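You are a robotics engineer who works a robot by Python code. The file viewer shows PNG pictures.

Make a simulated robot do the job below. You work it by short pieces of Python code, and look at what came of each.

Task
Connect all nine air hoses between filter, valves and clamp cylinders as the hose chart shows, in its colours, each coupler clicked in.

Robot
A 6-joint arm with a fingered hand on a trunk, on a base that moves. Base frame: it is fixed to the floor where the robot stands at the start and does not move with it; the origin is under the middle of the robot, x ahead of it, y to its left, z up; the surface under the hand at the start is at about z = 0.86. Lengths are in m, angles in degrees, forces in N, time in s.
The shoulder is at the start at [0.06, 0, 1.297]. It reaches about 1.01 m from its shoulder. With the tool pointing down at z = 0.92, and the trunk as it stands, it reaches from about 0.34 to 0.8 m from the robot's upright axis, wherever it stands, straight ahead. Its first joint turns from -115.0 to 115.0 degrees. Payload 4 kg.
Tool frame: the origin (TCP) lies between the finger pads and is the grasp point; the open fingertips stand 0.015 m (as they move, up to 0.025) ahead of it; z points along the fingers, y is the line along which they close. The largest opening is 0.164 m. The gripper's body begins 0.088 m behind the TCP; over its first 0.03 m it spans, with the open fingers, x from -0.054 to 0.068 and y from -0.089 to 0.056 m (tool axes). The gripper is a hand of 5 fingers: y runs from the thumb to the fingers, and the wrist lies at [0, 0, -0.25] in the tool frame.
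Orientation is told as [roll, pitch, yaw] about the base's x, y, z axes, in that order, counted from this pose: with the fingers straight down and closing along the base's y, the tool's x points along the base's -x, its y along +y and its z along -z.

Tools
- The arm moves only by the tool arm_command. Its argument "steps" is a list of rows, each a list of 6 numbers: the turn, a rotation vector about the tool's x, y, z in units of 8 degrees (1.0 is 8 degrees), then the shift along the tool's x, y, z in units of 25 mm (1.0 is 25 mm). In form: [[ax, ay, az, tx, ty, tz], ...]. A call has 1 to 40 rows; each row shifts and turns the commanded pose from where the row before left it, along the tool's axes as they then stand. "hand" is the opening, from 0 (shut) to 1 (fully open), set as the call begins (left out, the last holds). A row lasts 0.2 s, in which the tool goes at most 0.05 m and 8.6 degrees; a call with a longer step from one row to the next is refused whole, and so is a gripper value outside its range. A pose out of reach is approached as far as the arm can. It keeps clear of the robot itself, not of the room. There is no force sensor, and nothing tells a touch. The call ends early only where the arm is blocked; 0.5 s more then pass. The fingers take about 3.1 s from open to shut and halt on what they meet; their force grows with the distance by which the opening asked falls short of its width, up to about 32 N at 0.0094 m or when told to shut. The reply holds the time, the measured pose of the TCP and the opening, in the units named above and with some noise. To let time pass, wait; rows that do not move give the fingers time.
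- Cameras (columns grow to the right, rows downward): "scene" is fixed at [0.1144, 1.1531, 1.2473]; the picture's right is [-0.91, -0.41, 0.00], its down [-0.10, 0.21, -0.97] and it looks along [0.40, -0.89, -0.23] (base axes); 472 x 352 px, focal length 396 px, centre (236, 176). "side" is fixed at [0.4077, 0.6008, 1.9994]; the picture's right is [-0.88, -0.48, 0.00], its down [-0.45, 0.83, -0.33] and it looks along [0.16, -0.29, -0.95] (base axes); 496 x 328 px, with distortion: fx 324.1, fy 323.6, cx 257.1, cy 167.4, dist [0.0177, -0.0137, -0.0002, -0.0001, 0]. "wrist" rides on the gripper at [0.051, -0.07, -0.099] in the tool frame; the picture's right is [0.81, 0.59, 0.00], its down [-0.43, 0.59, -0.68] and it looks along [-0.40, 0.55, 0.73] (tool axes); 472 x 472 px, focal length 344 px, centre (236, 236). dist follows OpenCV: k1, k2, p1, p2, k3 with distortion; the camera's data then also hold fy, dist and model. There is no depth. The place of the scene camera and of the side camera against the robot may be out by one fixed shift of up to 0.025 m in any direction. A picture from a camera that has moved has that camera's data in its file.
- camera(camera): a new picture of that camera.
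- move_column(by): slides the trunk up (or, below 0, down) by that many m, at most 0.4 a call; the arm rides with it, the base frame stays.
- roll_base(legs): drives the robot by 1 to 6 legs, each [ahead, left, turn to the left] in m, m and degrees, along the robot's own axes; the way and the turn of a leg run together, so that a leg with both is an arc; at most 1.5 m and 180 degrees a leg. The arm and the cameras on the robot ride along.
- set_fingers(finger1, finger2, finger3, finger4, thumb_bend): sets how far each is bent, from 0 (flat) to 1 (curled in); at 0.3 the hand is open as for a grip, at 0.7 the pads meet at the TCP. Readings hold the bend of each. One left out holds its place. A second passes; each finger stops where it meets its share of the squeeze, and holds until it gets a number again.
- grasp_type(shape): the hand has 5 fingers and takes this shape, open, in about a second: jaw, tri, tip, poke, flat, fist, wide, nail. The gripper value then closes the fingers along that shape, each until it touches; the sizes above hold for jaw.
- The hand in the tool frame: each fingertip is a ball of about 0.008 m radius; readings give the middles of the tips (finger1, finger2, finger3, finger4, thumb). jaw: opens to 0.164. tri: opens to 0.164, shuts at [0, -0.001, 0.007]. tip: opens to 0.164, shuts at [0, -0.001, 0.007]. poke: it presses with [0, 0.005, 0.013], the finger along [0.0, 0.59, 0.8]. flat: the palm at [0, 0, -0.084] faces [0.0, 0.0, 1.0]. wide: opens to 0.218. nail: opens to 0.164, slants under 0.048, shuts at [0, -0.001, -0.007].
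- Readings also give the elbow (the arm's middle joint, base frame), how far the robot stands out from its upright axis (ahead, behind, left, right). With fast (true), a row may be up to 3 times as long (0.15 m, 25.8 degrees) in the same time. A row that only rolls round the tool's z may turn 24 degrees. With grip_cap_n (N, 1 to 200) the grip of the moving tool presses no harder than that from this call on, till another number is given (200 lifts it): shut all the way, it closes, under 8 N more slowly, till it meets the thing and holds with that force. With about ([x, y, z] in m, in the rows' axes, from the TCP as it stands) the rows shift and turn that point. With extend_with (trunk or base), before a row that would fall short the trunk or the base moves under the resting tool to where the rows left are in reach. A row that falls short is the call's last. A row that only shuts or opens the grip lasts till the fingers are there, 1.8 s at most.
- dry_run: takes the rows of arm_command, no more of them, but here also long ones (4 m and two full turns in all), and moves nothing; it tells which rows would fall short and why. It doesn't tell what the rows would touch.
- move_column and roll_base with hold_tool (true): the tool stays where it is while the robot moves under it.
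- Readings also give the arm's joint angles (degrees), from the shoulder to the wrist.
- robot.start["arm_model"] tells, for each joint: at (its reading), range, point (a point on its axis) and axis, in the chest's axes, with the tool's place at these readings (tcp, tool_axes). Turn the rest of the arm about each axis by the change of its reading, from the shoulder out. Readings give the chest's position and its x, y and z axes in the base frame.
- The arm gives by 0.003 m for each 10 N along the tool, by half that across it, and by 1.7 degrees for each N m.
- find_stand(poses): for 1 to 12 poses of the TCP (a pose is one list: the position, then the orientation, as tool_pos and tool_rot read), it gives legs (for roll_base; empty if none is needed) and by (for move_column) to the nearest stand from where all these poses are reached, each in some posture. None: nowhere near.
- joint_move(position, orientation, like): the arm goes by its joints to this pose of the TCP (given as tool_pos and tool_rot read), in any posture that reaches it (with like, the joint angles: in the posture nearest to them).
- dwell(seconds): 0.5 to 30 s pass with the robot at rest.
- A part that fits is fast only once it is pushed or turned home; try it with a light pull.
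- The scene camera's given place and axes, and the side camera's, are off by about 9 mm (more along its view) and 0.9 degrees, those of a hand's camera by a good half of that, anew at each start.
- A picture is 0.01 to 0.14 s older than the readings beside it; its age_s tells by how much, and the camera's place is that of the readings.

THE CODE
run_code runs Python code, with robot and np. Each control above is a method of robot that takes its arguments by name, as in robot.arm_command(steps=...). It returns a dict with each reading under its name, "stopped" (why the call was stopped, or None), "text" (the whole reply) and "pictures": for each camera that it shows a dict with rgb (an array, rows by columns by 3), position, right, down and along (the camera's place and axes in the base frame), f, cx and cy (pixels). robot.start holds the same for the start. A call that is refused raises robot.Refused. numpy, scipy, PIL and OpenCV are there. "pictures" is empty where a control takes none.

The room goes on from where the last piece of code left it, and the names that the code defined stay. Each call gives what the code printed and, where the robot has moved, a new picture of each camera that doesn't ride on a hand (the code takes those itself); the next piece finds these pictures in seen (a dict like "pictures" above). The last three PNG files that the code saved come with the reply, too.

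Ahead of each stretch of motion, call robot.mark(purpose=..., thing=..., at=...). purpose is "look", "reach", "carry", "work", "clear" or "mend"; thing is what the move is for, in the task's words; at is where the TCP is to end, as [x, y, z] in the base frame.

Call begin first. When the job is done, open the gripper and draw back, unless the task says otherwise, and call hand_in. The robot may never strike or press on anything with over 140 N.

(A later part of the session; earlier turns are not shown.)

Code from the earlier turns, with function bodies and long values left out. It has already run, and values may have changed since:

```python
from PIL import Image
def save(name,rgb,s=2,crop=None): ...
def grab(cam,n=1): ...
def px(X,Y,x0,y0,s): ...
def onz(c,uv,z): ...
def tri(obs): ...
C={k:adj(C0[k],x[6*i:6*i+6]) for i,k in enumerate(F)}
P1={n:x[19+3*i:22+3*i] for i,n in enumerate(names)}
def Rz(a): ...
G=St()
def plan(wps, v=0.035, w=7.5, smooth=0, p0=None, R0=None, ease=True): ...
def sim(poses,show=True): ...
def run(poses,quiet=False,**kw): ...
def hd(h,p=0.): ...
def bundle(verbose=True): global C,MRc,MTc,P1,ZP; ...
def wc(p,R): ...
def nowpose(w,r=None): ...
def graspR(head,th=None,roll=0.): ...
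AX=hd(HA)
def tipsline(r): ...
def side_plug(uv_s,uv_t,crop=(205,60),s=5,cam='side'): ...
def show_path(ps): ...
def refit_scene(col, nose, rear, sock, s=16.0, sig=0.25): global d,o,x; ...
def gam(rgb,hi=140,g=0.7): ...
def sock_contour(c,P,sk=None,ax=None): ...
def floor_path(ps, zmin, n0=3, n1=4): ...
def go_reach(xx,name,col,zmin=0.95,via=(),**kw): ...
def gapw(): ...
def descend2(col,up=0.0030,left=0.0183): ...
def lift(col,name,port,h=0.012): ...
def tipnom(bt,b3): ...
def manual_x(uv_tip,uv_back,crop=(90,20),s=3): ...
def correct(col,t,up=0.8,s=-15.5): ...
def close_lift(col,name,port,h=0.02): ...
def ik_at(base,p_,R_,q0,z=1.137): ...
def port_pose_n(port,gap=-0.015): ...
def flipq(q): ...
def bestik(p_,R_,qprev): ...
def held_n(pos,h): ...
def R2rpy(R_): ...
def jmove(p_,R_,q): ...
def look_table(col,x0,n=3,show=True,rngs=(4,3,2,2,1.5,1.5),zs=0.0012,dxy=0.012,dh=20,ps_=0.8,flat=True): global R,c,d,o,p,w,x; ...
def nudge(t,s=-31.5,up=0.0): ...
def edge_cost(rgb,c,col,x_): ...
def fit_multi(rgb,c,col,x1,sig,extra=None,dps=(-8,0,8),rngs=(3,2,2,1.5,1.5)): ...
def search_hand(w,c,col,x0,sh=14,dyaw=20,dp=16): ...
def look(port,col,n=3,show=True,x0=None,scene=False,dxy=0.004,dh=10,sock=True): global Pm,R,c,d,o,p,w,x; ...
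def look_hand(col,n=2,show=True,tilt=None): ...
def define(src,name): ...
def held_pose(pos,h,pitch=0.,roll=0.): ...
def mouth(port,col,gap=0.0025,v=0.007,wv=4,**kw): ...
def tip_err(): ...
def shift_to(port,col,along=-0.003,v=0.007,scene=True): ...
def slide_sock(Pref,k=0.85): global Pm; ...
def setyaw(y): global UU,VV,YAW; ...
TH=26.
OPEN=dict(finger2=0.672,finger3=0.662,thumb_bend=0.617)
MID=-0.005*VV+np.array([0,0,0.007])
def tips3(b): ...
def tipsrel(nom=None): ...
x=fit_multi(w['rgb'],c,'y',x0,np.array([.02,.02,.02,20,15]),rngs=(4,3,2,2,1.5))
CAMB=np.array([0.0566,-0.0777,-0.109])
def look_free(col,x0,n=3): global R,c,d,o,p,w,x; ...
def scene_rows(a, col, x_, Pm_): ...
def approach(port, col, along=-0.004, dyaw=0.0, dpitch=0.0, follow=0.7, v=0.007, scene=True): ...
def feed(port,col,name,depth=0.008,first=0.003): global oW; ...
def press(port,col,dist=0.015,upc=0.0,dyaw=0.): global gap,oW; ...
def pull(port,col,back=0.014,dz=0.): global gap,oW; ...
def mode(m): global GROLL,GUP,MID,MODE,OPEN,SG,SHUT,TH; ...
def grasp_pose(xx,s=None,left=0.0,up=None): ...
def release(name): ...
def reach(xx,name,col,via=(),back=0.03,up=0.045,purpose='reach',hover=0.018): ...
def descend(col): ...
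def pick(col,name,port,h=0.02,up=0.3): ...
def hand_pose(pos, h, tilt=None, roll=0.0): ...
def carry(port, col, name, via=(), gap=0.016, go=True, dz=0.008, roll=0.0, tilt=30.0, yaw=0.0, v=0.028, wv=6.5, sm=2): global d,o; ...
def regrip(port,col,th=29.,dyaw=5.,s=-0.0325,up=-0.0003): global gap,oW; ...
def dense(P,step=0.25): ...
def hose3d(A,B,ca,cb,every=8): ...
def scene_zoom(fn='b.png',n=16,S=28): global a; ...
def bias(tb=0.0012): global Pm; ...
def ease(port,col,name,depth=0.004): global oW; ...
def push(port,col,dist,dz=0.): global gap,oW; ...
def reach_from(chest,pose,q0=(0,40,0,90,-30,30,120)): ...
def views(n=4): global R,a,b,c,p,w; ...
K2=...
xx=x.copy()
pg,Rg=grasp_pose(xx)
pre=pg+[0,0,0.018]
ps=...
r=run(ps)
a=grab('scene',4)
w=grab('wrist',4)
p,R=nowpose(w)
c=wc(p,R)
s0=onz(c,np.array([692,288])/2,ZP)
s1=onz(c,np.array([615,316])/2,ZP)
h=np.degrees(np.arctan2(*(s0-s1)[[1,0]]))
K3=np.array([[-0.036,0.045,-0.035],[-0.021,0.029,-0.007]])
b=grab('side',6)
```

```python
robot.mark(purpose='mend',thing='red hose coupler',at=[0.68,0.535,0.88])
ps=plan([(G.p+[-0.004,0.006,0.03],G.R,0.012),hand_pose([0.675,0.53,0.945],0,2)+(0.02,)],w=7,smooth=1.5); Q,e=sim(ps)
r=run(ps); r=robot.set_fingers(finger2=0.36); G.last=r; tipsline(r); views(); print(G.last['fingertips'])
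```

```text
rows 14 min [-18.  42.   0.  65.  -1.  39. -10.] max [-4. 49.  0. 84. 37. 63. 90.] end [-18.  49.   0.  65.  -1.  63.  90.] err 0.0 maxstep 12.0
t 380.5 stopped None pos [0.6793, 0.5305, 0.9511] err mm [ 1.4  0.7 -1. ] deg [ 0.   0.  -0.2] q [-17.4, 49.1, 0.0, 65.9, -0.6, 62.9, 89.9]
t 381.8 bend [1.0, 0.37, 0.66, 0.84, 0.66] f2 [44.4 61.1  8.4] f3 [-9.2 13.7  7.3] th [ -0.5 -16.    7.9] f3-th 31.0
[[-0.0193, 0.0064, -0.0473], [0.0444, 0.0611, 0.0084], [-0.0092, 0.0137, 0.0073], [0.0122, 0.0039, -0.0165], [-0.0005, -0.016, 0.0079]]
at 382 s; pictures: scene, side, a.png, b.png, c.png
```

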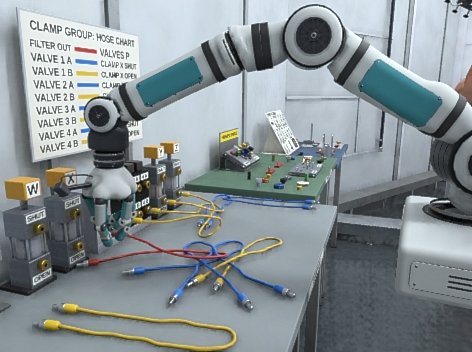

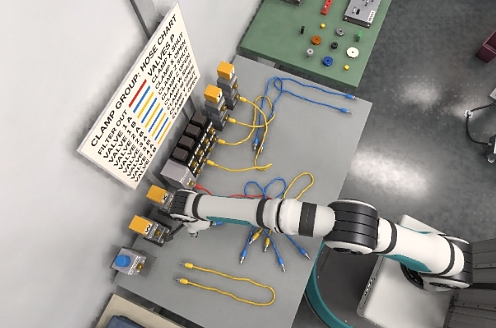

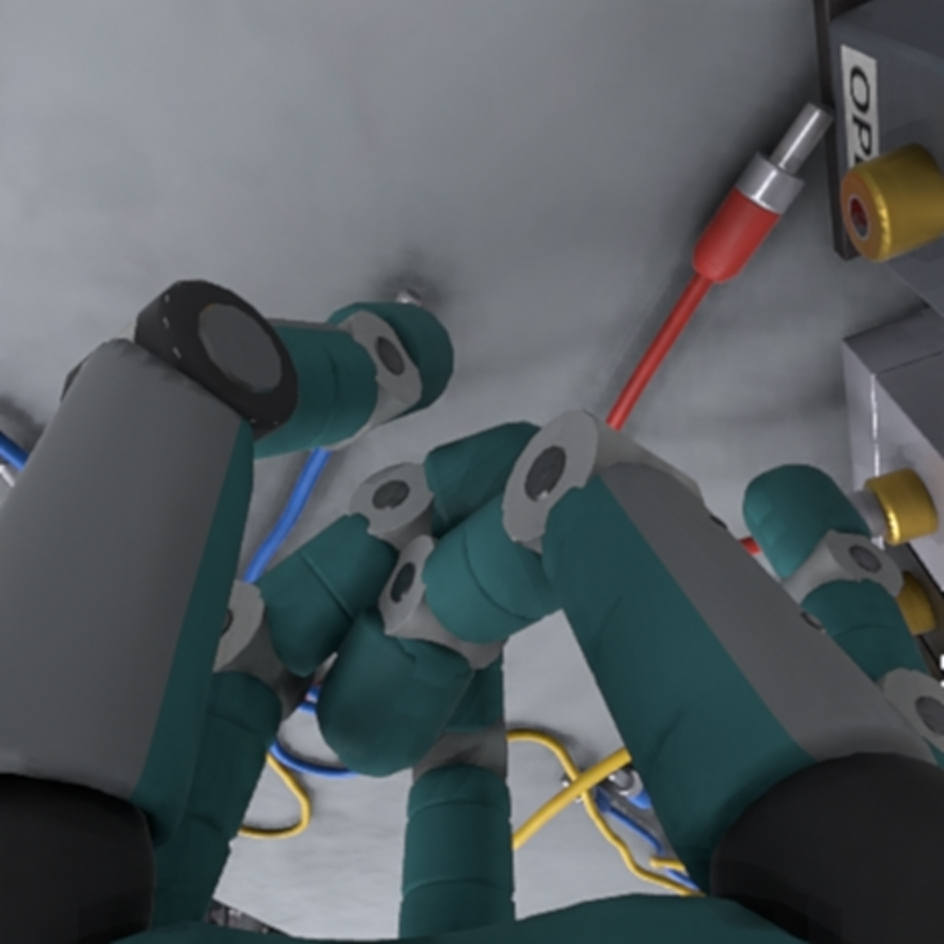

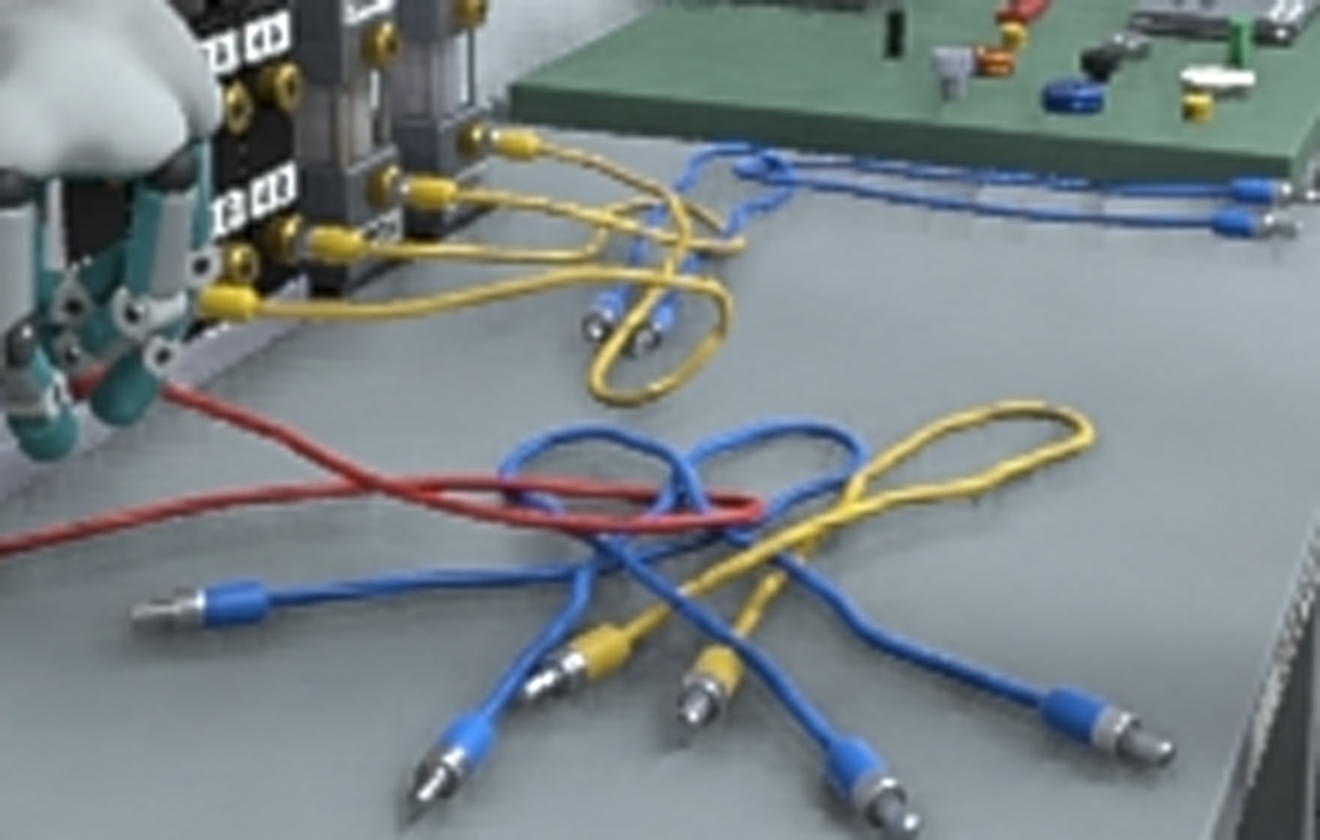

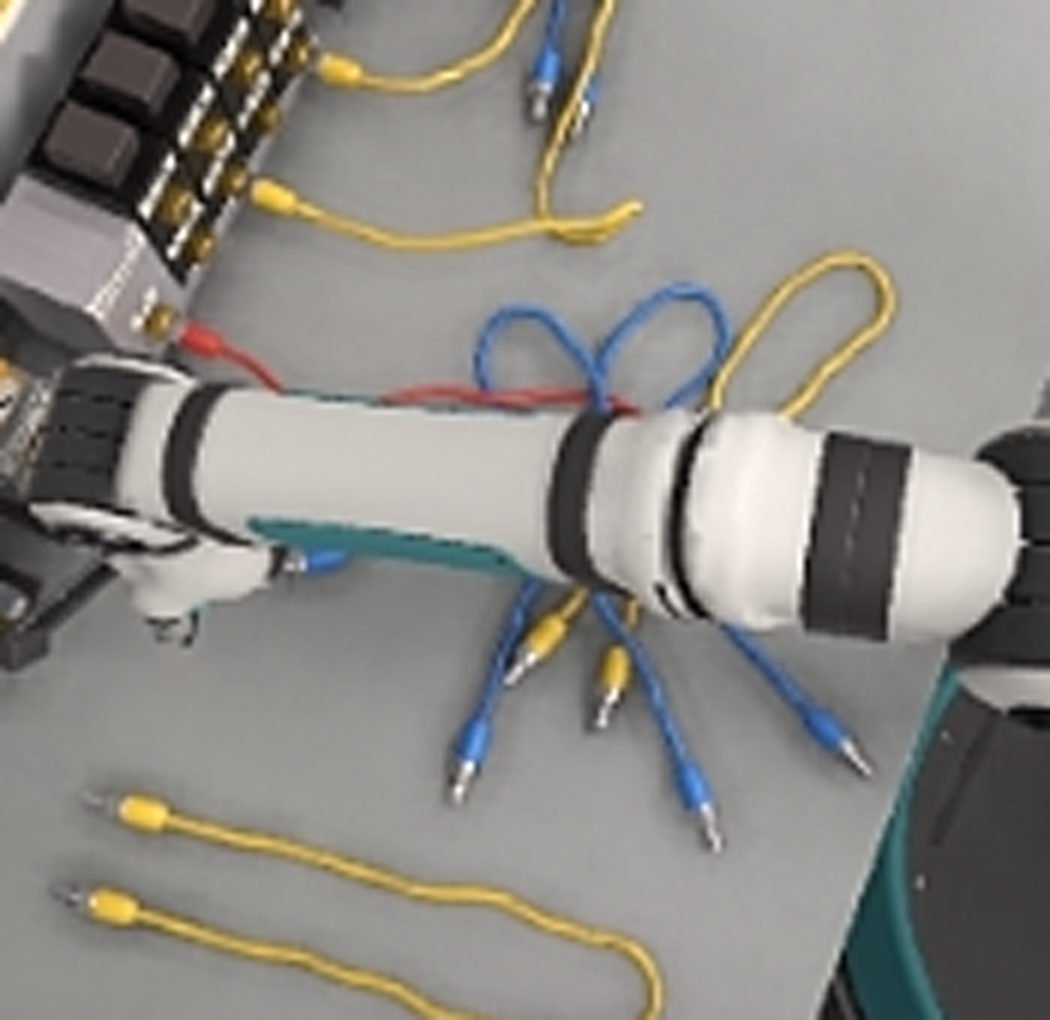

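```python
F2=np.array(G.last['fingertips'][1])
def f2pose(pos,h,t=-3,roll=14): 
    Rn=graspR(h,t,roll); return np.array(pos,float)-Rn@F2,Rn
pp,RR=f2pose([0.751,0.483,0.871],0); print((pp+np.array(G.last['fingertips'])@RR.T).round(3), (pp+RR@np.array([0,0,-0.25])).round(3), (CAMB@RR.T+pp).min(0).round(3),(CAMB@RR.T+pp).max(0).round(3))
wps=[f2pose([0.748,0.483,0.915],0)+(0.015,),f2pose([0.751,0.483,0.8712],0)+(0.010,)]
ps=plan(wps,w=5,smooth=1); Q,e=sim(ps)
ps2=plan([f2pose([0.720,0.527,0.8712],3),f2pose([0.680,0.563,0.8712],8)],v=0.014,smooth=1.5,p0=ps[-1][0],R0=ps[-1][1]); Q,e=sim(ps+ps2)
```

```text
[[0.677 0.5   0.937]
 [0.751 0.483 0.871]
 [0.686 0.51  0.882]
 [0.704 0.52  0.908]
 [0.685 0.54  0.889]] [0.703 0.463 1.135] 0.586 1.019
rows 9 min [-17.  50.   0.  61.   2.  63.  76.] max [-11.  57.   0.  65.  16.  66.  88.] end [-11.  57.   0.  61.  16.  63.  76.] err 0.0 maxstep 5.2
rows 19 min [-19.  49.   0.  61.   2.  56.  73.] max [-11.  57.   0.  76.  17.  66.  88.] end [-19.  49.   0.  76.  17.  56.  73.] err 0.0 maxstep 5.2
at 382 s; pictures: none, as the robot has not moved
```

```python
r=run(ps); w=grab('wrist',2); p,R=nowpose(w); c=wc(p,R); print((p+R@F2).round(4)); save('a.png',w['rgb'],2)
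```

```text
t 384.6 stopped None pos [0.6922, 0.5228, 0.8929] err mm [ 1.8 -0.5 -0.3] deg [-0.2 -0.2 -0.2] q [-11.3, 56.9, 0.0, 61.7, 16.0, 62.1, 75.6]
[0.7525 0.4829 0.8712]
at 385 s; pictures: scene, side, a.png
```

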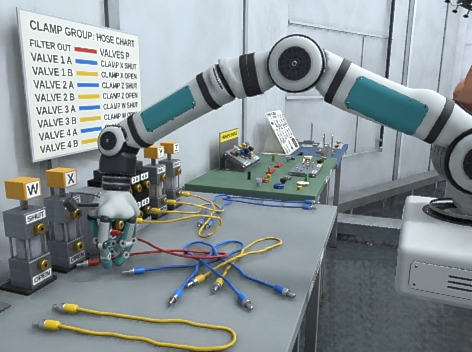

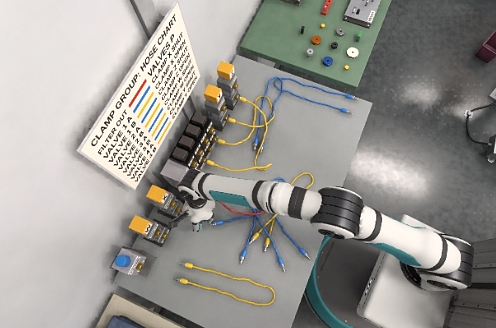

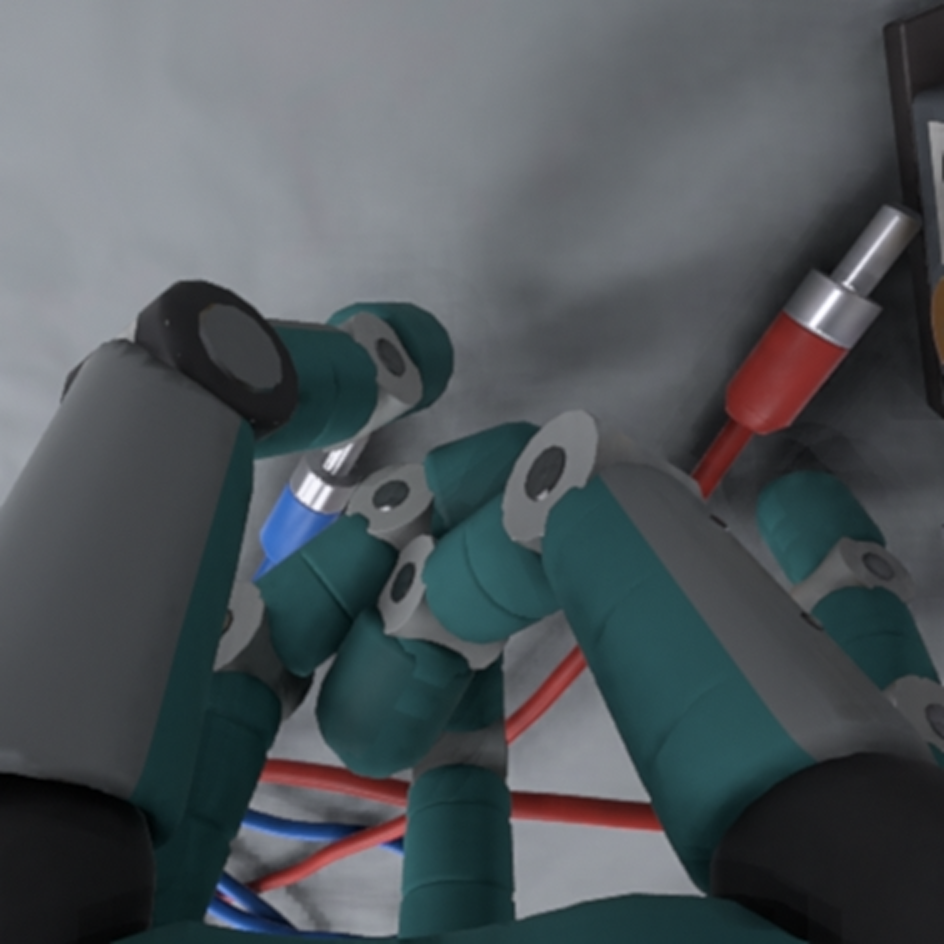

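```python
r=run(ps2); views()
```

```text
t 386.9 stopped None pos [0.6161, 0.5953, 0.8914] err mm [ 1.7  0.9 -1.8] deg [-0.1  0.2 -0.3] q [-18.9, 49.3, 0.0, 75.9, 17.3, 56.2, 73.0]
at 387 s; pictures: scene, side, a.png, b.png, c.png
```

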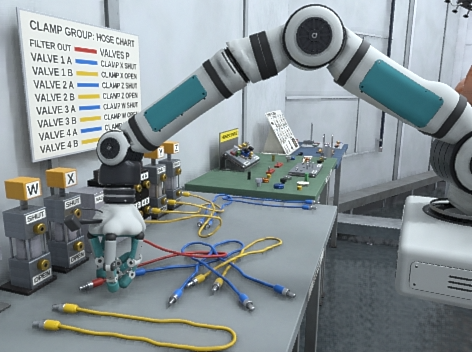

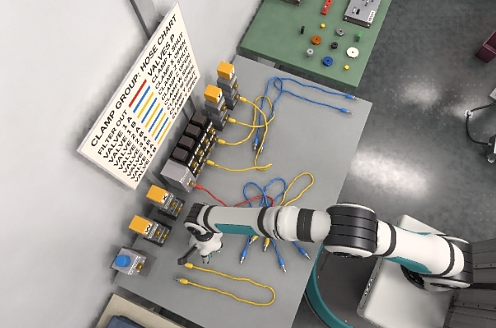

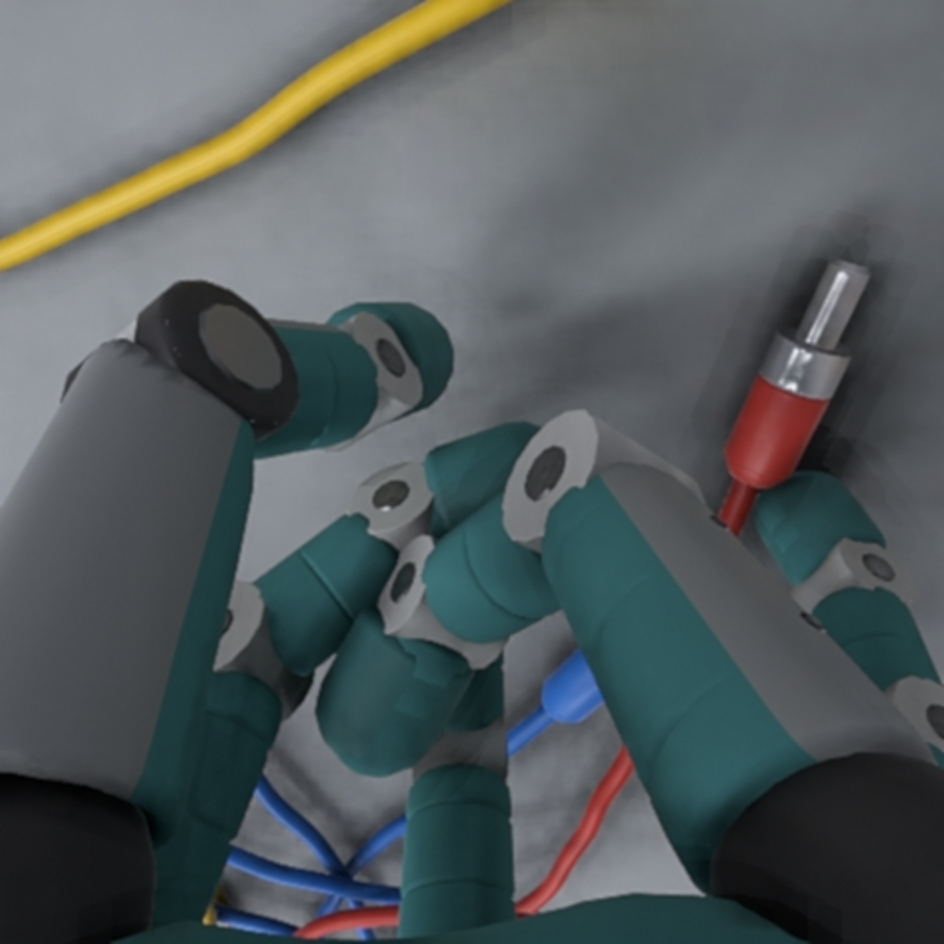

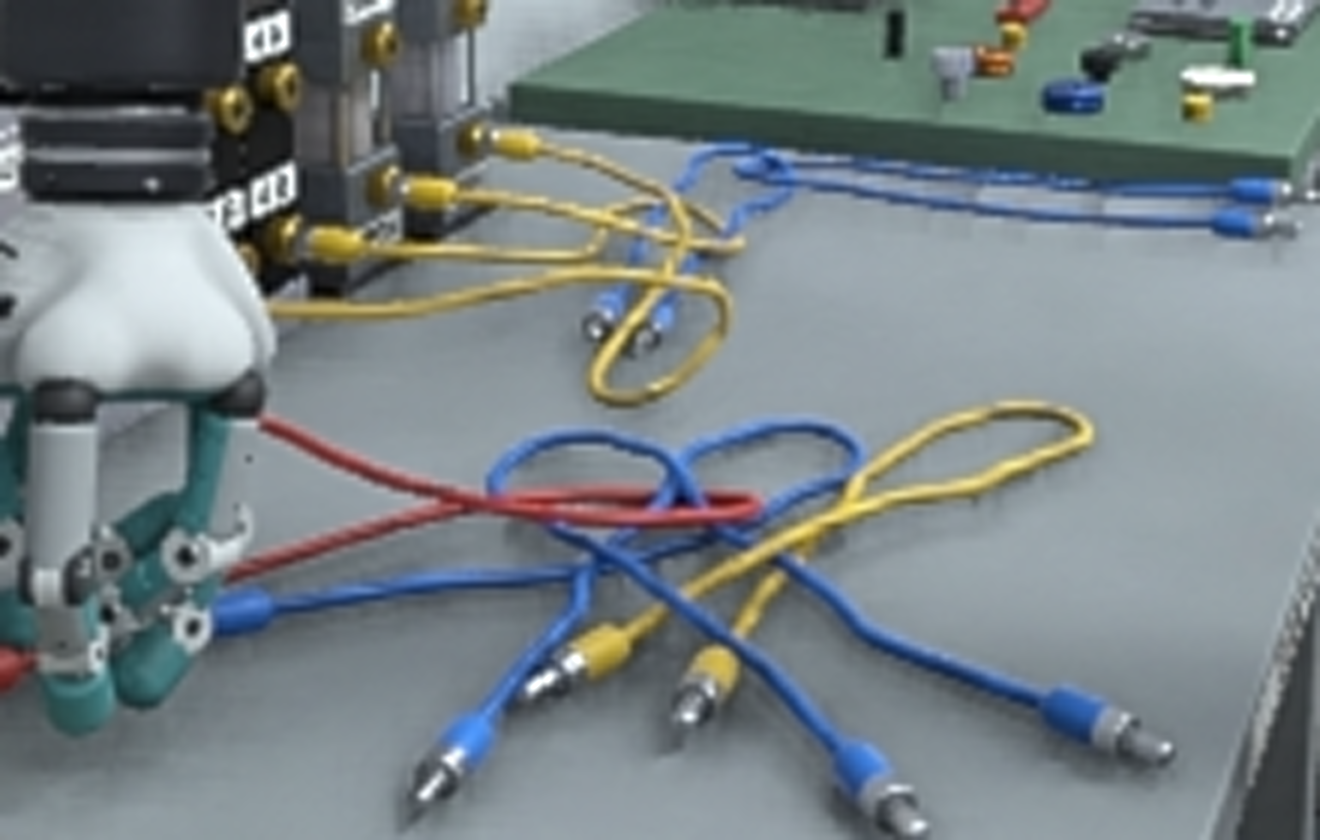

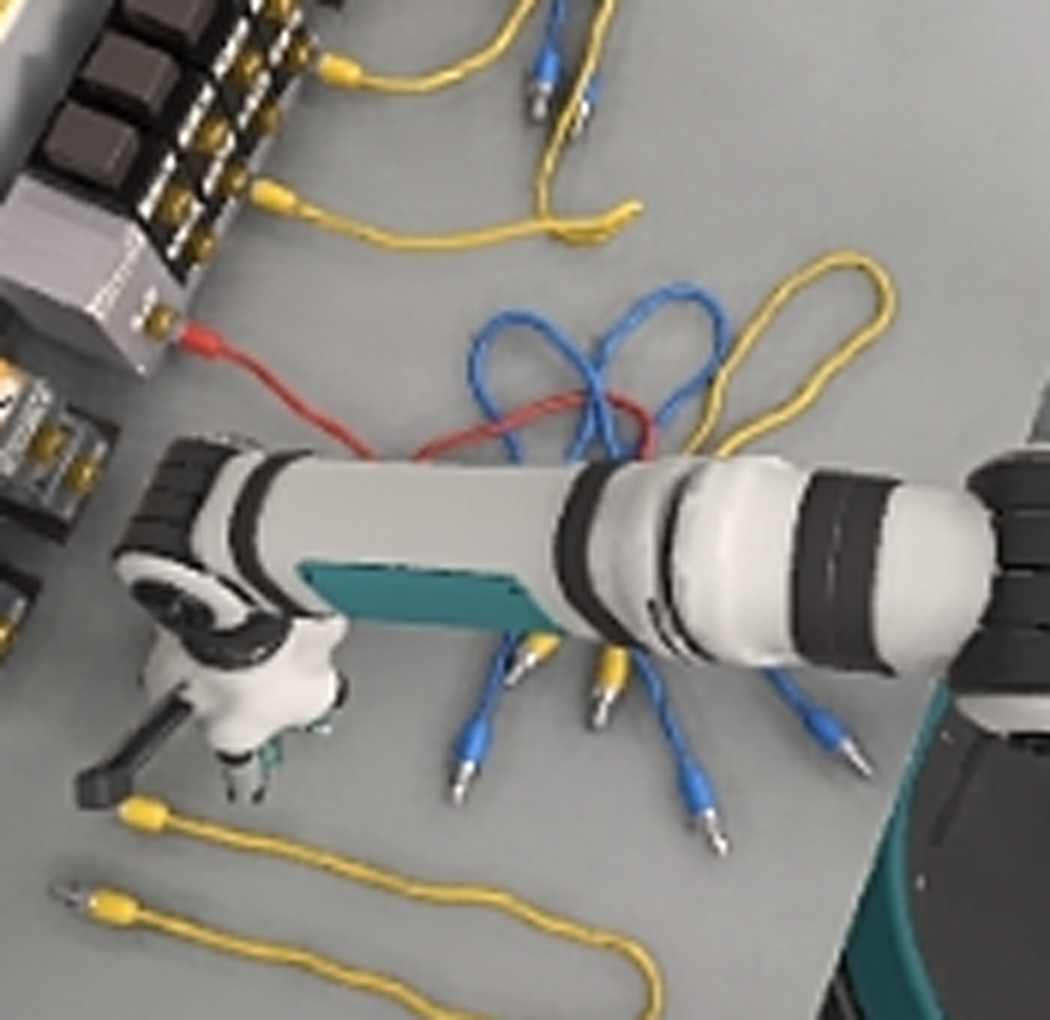

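```python
s0=onz(c,np.array([792,390])/2,ZP); s1=onz(c,np.array([748,475])/2,ZP); h=np.degrees(np.arctan2(*(s0-s1)[[1,0]])); print(s0,s1,h)
look_table('r',np.r_[s0,h,0],show=False); xx=x.copy(); xx[2]=ZP; xx[4]=0
pg,Rg=grasp_pose(xx); robot.mark(purpose='reach',thing='red hose coupler',at=[float(v) for v in pg])
mid=hand_pose([0.655,0.567,0.925],xx[3]-15,20)
ps=plan([(G.p+[0.003,-0.003,0.022],G.R,0.012),mid+(0.02,)],w=7,smooth=1); Q,e=sim(ps); r=run(ps)
r=robot.set_fingers(finger2=0.61); G.last=r; tipsline(r)
pre=pg+[0,0,0.018]-hd(xx[3])*0.004
ps=plan([(pre+[0,0,0.015],Rg,0.015),(pre,Rg,0.012)],w=7,smooth=1); Q,e=sim(ps); r=run(ps); look_table('r',xx); save('c.png',w['rgb'],2)
```

```text
[0.68143563 0.58941869 0.8685479 ] [0.67352126 0.56995414 0.8685479 ] 67.87313813252852
off [ 1.3  0.9 -1.9] fit [0.6819 0.591  0.8688] [70.1  1. ] {'s': (28, 0.18), 'f': (15, 0.03), 'h': (6, -0.02), 'c': (14, 0.18), 'n': (20, -0.06), 'e': (10, 0.11), 't': (7, -0.74)} sd [0.1  0.14 0.32 0.15 0.35]
rows 11 min [-19.  41.   0.  75.  15.  39.  20.] max [-16.  49.   0.  86.  20.  58.  73.] end [-16.  41.   0.  86.  20.  39.  20.] err 0.0 maxstep 8.0
t 389.4 stopped None pos [0.6577, 0.5669, 0.9321] err mm [ 2.3 -0.4 -0.5] deg [-0.2  0.1 -0. ] q [-16.2, 40.6, 0.0, 86.2, 19.6, 38.9, 19.5]
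t 390.7 bend [1.0, 0.58, 0.66, 0.84, 0.66] f2 [18.1 25.2  6.8] f3 [-9.2 13.7  7.3] th [  0.1 -15.3   5.6] f3-th 30.5
rows 5 min [-15.  41.   0.  83.  23.  39. -14.] max [-11.  47.   0.  86.  38.  41.  13.] end [-11.  47.   0.  83.  38.  41. -14.] err 0.0 maxstep 12.7
t 392.2 stopped None pos [0.6716, 0.5573, 0.8949] err mm [ 1.6 -0.7 -0.5] deg [-0.2  0.2 -0.2] q [-11.2, 46.9, 0.0, 83.6, 37.8, 40.7, -13.9]
off [ 1.6  0.2 -0.7] fit [0.6837 0.5896 0.8681] [70.3  0.6] {'s': (28, 0.01), 'f': (15, 0.17), 'h': (4, 0.03), 'c': (13, -0.12), 'n': (15, 0.09), 'e': (10, -0.35), 't': (6, 0.19)} sd [0.28 0.1  0.36 0.26 0.4 ]
a.png crop (90, 20, 400, 300) s 3
at 393 s; pictures: scene, side, a.png, c.png
```

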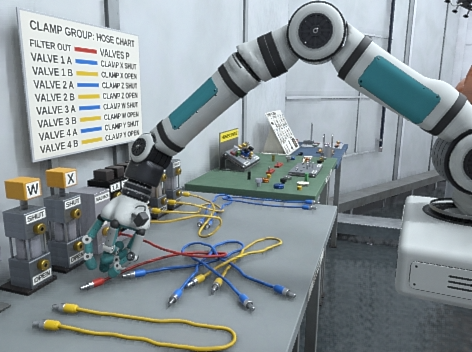

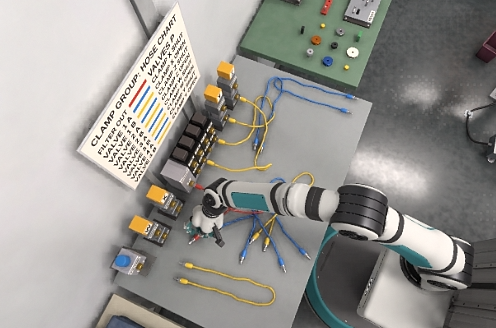

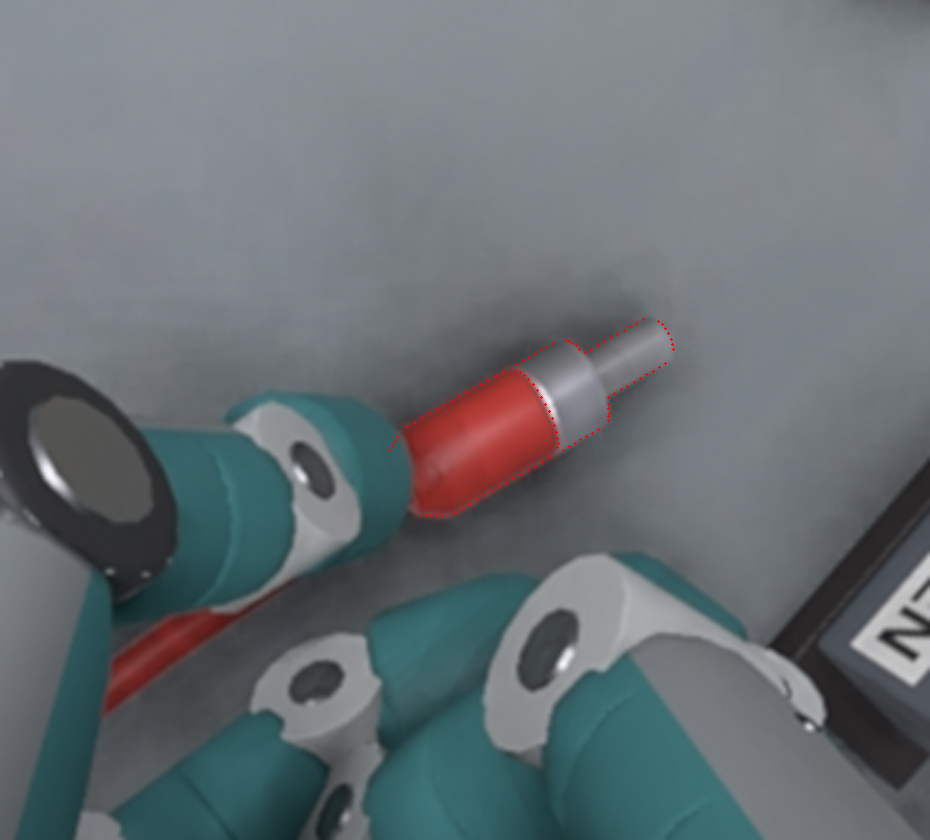

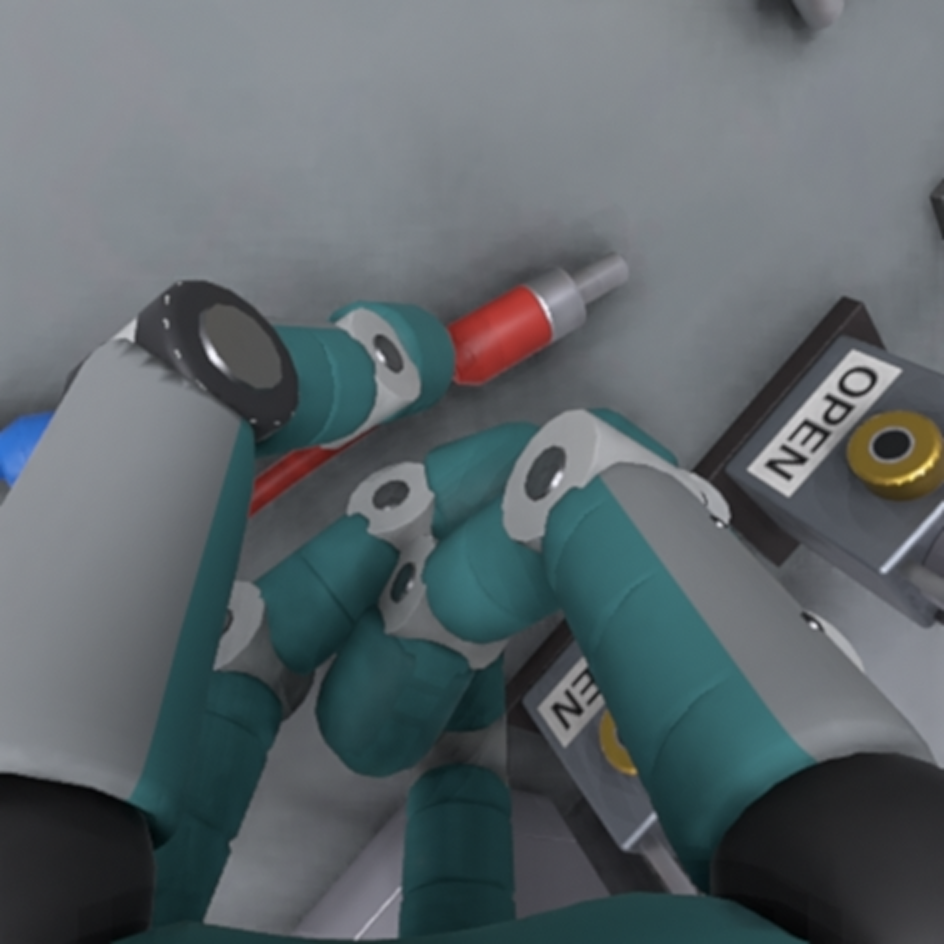

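```python
x[4]=0; x[2]=ZP-0.0003
pick('r','red hose coupler','F',h=0.025)
```

```text
t 393.7 stopped None pos [0.6745, 0.559, 0.8782] err mm [ 2.7 -1.1  0.4] deg [ 0.  0. -0.] q [-11.3, 48.7, 0.0, 83.0, 39.2, 39.5, -15.8]
off [1.9 0.3 0.3] fit [0.6836 0.5888 0.8681] [70.5  0.5] {'s': (28, -0.01), 'f': (15, 0.07), 'h': (6, -0.06), 'c': (13, 0.07), 'n': (16, 0.09), 'e': (10, -0.23), 't': (7, 0.08)} sd [0.24 0.08 0.28 0.25 0.34]
a.png crop (90, 20, 400, 300) s 3
f3 [-31.5 -14.9   1.7] th [-30.8  13.8   1.9]
nudge [-0.7 -0.4 -1.5]
t 394.3 stopped None pos [0.6738, 0.5595, 0.8757] err mm [ 2.7 -0.1 -0.6] deg [ 0.  0. -0.] q [-11.3, 48.9, 0.0, 83.0, 39.4, 39.3, -16.1]
t 395.6 bend [1.0, 0.61, 0.7, 0.84, 0.7] f2 [15.5 22.5  7.5] f3 [-6.9  5.   6.3] th [  0.  -13.2   6.6] f3-th 19.5
t 396.9 bend [1.0, 0.61, 0.68, 0.84, 0.71] f2 [15.5 22.5  7.5] f3 [-5.8  9.3  7.8] th [ 0.2 -4.1  2.6] f3-th 15.6
costs [(43.7, np.float64(-3.7)), (43.8, np.float64(-3.7)), (43.9, np.float64(-3.8)), (44.2, np.float64(-3.8)), (44.3, np.float64(-3.8))] fit [0.686  0.5918 0.8851] [71.5 -3.7] {'s': (28, -0.05), 'f': (15, 0.09), 'h': (6, 0.07), 'c': (14, 0.09), 'n': (17, 0.39), 'e': (7, -0.51), 't': (6, 0.07)} sd [0.28 0.1  0.33 0.3  0.39]
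inhand [20.7  9.9 29.2] tilt 31.8 yaw 1.2
f2 s -12.6 left -13.3 up 17.9 (22.3); f3 s -33.0 left -7.0 up 4.8 (8.5); th s -34.1 left 7.7 up 10.0 (12.6);
at 397 s; pictures: scene, side, b.png, a.png
```

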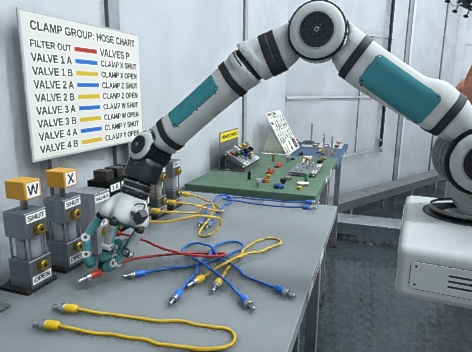

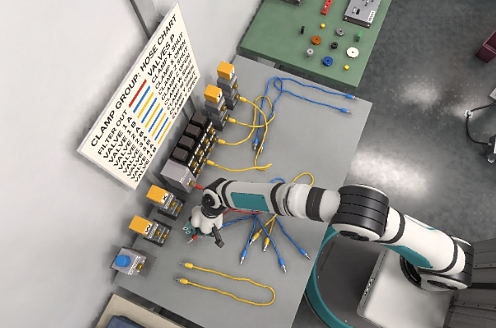

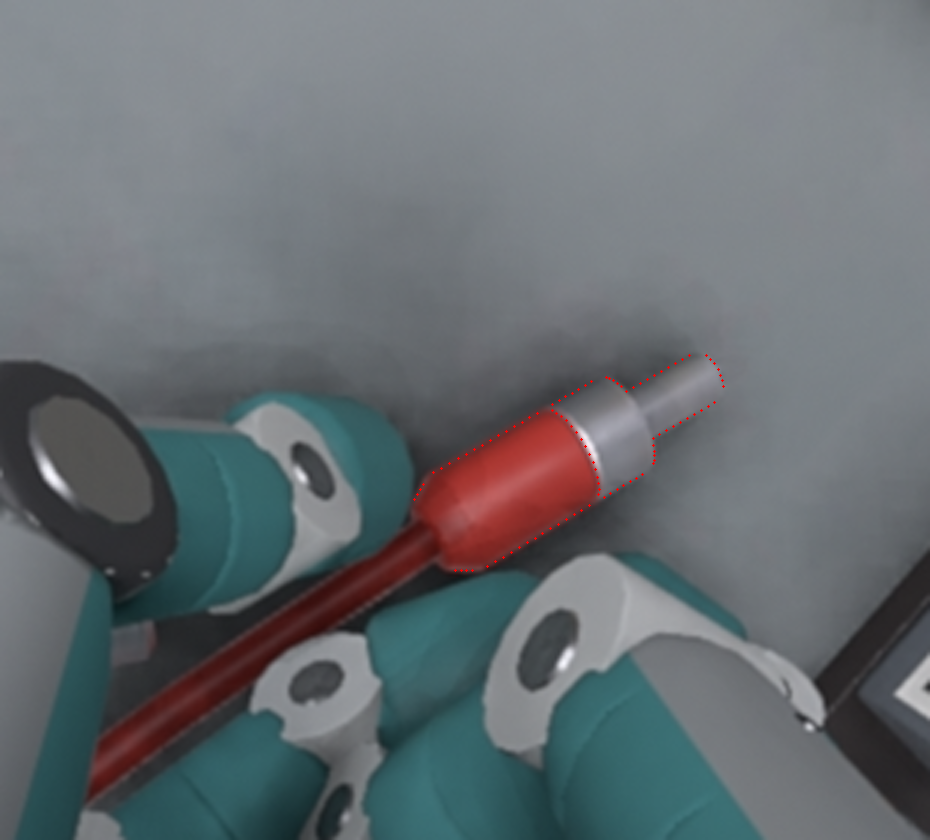

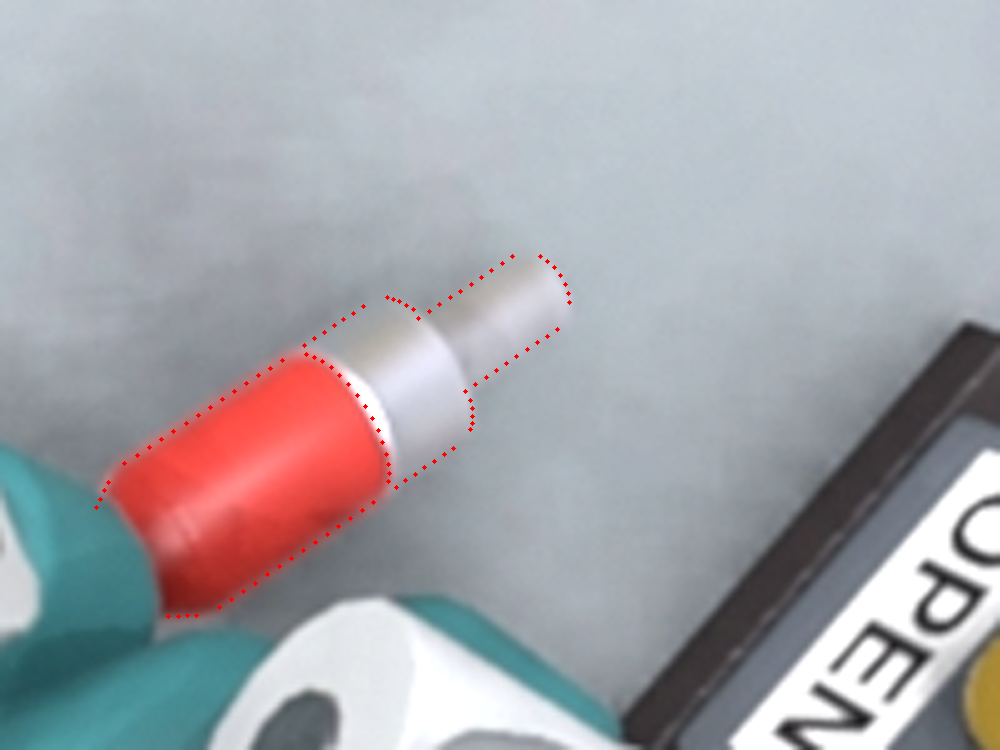

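```python
robot.mark(purpose='mend',thing='red hose coupler',at=[float(v) for v in G.p-[0,0,0.025]])
xx=x.copy(); xx[2]=ZP; xx[4]=0
r=run([(G.p-[0,0,0.019*k],G.R) for k in (0.3,0.7,1.0)],quiet=True)
r=robot.set_fingers(finger3=OPEN['finger3'],thumb_bend=OPEN['thumb_bend']); G.last=r; tipsline(r)
look_table('r',xx,dxy=0.008,dh=10); t=tipsrel(OPEN)[1:]; print(t.round(1)); print(tipsrel()[1:].round(1))
```

```text
t 399.6 bend [1.0, 0.61, 0.66, 0.84, 0.68] f2 [15.5 22.5  7.5] f3 [-9.1 11.1  6.1] th [ -0.4 -14.1   5.4] f3-th 26.7
off [1.8 1.2 0.3] fit [0.686  0.5914 0.8688] [67.2  0.5] {'s': (28, -0.03), 'f': (15, 0.14), 'h': (8, -0.0), 'c': (13, 0.02), 'n': (16, 0.15), 'e': (10, -0.33), 't': (7, 0.03)} sd [0.23 0.08 0.28 0.24 0.34]
a.png crop (90, 20, 400, 300) s 3
[[-33.8 -14.6   5.5]
 [-34.8  14.2   5.8]]
[[-34.3 -13.2   6.3]
 [-35.6  13.4   7.1]]
at 400 s; pictures: scene, side, a.png
```

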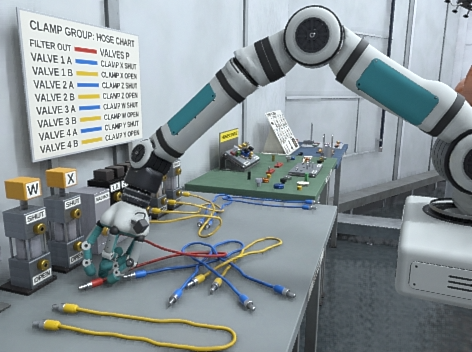

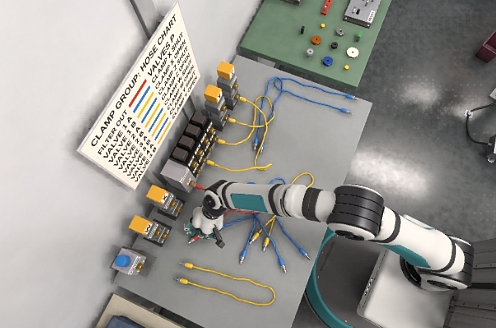

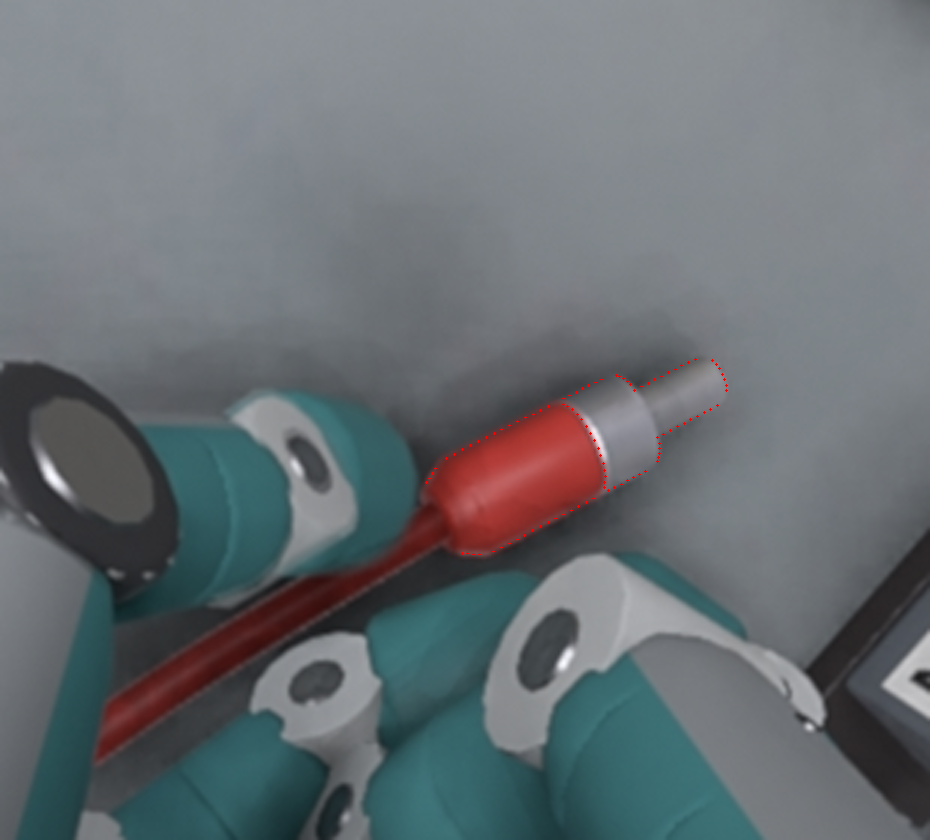

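```python
m=t.mean(0); dd=hd(x[3]); lf=np.cross([0,0,1.],dd); dv=(-32.0-m[0])*dd-m[1]*lf+np.array([0,0,-0.3-m[2]]); print(dv)
M=G.p+G.R@MID; Rn=Rz(-2.5)@G.R
r=run([(M+dv*0.6e-3-Rn@MID,Rn),(M+dv*1e-3-Rn@MID,Rn)])
look_table('r',x,dxy=0.004,dh=5,zs=0.0015,show=False); print(tipsrel(OPEN)[1:].round(1))
r=robot.set_fingers(finger3=0.717,thumb_bend=0.705); G.last=r; tipsline(r)
w=grab('wrist',2); save('b.png',w['rgb'],4,(150,100,350,260))
robot.mark(purpose='carry',thing='red hose coupler',at=[float(v) for v in P1['F']-AX*0.03+[0,0,0.01]])
r=run([(G.p+[0,0,0.02*k],G.R) for k in (0.15,0.45,0.8,1.0)],quiet=True); tipsline(r); look_hand('r',tilt=TH+3)
```

```text
[ 0.71603302  2.18380929 -5.95307811]
t 402.2 stopped None pos [0.672, 0.5612, 0.8769] err mm [ 0.2 -0.6  0.6] deg [-0.2  0.1  0.2] q [-11.7, 48.4, 0.0, 83.7, 39.2, 38.0, -13.7]
off [0.6 0.1 0.7] fit [0.6856 0.5908 0.8675] [67.3  0.7] {'s': (27, -0.01), 'f': (15, 0.19), 'h': (6, -0.04), 'c': (12, 0.11), 'n': (20, 0.25), 'e': (10, -0.28), 't': (7, 0.09)} sd [0.27 0.08 0.31 0.25 0.36]
[[-32.9 -13.6   1.3]
 [-32.7  15.1   1.6]]
t 403.1 bend [1.0, 0.61, 0.68, 0.84, 0.76] f2 [15.5 22.5  7.5] f3 [-6.2 10.2  6.7] th [-0.1 -8.6  8.1] f3-th 19.8
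t 404.2 bend [1.0, 0.61, 0.68, 0.84, 0.76] f2 [15.5 22.5  7.5] f3 [-6.2 10.2  6.7] th [-0.1 -8.6  8.1] f3-th 19.8
costs [(48.1, np.float64(-2.2)), (48.1, np.float64(-2.3)), (48.2, np.float64(-2.2)), (48.3, np.float64(-2.2)), (48.3, np.float64(-2.2))] fit [0.6898 0.5913 0.8836] [65.2 -2.2] {'s': (27, -0.0), 'f': (15, 0.15), 'h': (1, 0.66), 'c': (14, -0.21), 'n': (19, 0.11), 'e': (10, -0.42), 't': (6, 0.21)} sd [0.37 0.12 0.42 0.28 0.39]
inhand [21.2 11.6 25.6] tilt 30.2 yaw -2.9
f2 s -10.3 left -12.7 up 14.6 (19.4); f3 s -32.1 left -8.8 up 3.0 (9.3); th s -32.4 left 11.0 up 1.8 (11.1);
at 405 s; pictures: scene, side, b.png, a.png
```

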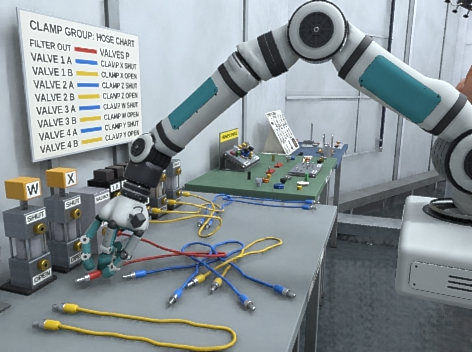

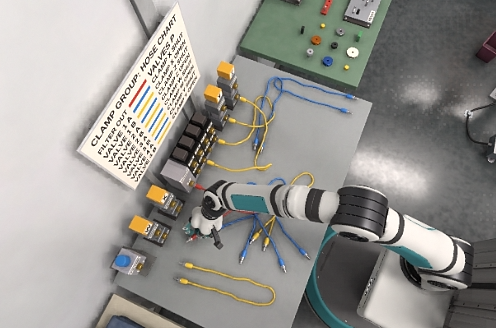

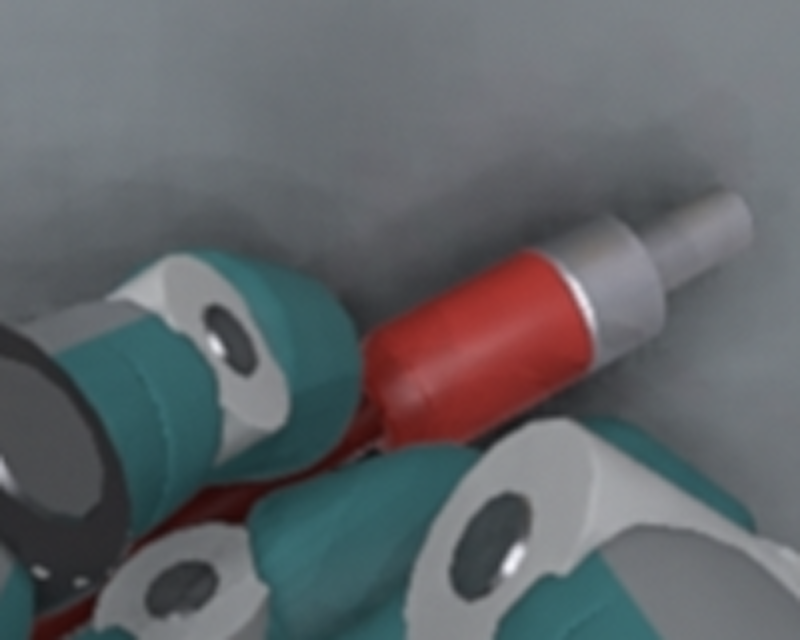

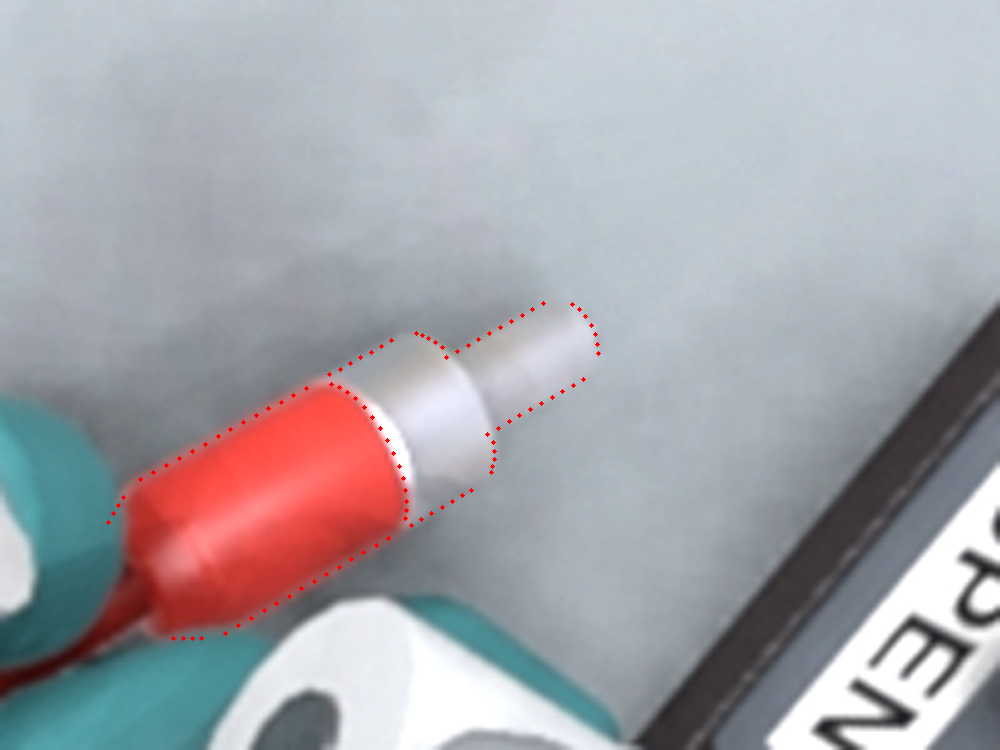

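```python
ps=plan([hand_pose([0.672,0.62,0.905],66,31),hand_pose([0.668,0.70,0.935],68,36),hand_pose([0.668,0.762,0.96],68,40)],v=0.018,w=5,smooth=2); Q,e=sim(ps)
r=run(ps); tipsline(r); look_hand('r',tilt=34); Image.open('a.png').save('d.png')
a=grab('scene',4); save('b.png',a['rgb'],5,(20,170,320,352)); b=grab('side',4); save('c.png',b['rgb'],6,(165,130,340,300))
```

```text
rows 14 min [-26.  46.   0.  75.  38.  35. -12.] max [-12.  48.   0.  84.  48.  39.  -5.] end [-26.  48.   0.  75.  48.  35.  -5.] err 0.0 maxstep 1.3
t 408.7 stopped None pos [0.6703, 0.76, 0.9662] err mm [ 3.   0.  -1.2] deg [-0.1 -0.1 -0.2] q [-25.9, 47.5, 0.0, 75.4, 48.2, 34.9, -5.1]
t 408.7 bend [1.0, 0.61, 0.68, 0.84, 0.76] f2 [15.5 22.5  7.5] f3 [-6.2 10.2  6.7] th [-0.1 -8.6  8.1] f3-th 19.8
costs [(44.5, np.float64(12.8)), (44.5, np.float64(12.8)), (44.5, np.float64(12.8)), (44.5, np.float64(12.8)), (44.5, np.float64(12.8))] fit [0.6878 0.7926 0.9612] [67.4 12.8] {'s': (28, -0.01), 'f': (15, 0.04), 'h': (2, 0.26), 'c': (12, -0.41), 'n': (20, 0.18), 'e': (7, 0.2), 't': (7, 0.08)} sd [0.37 0.18 0.33 0.28 0.38]
inhand [21.7 12.3 27.2] tilt 27.2 yaw -0.5
f2 s -11.4 left -11.7 up 16.3 (20.1); f3 s -33.5 left -6.9 up 5.8 (9.1); th s -33.0 left 12.8 up 4.6 (13.6);
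at 411 s; pictures: scene, side, d.png, b.png, c.png
```

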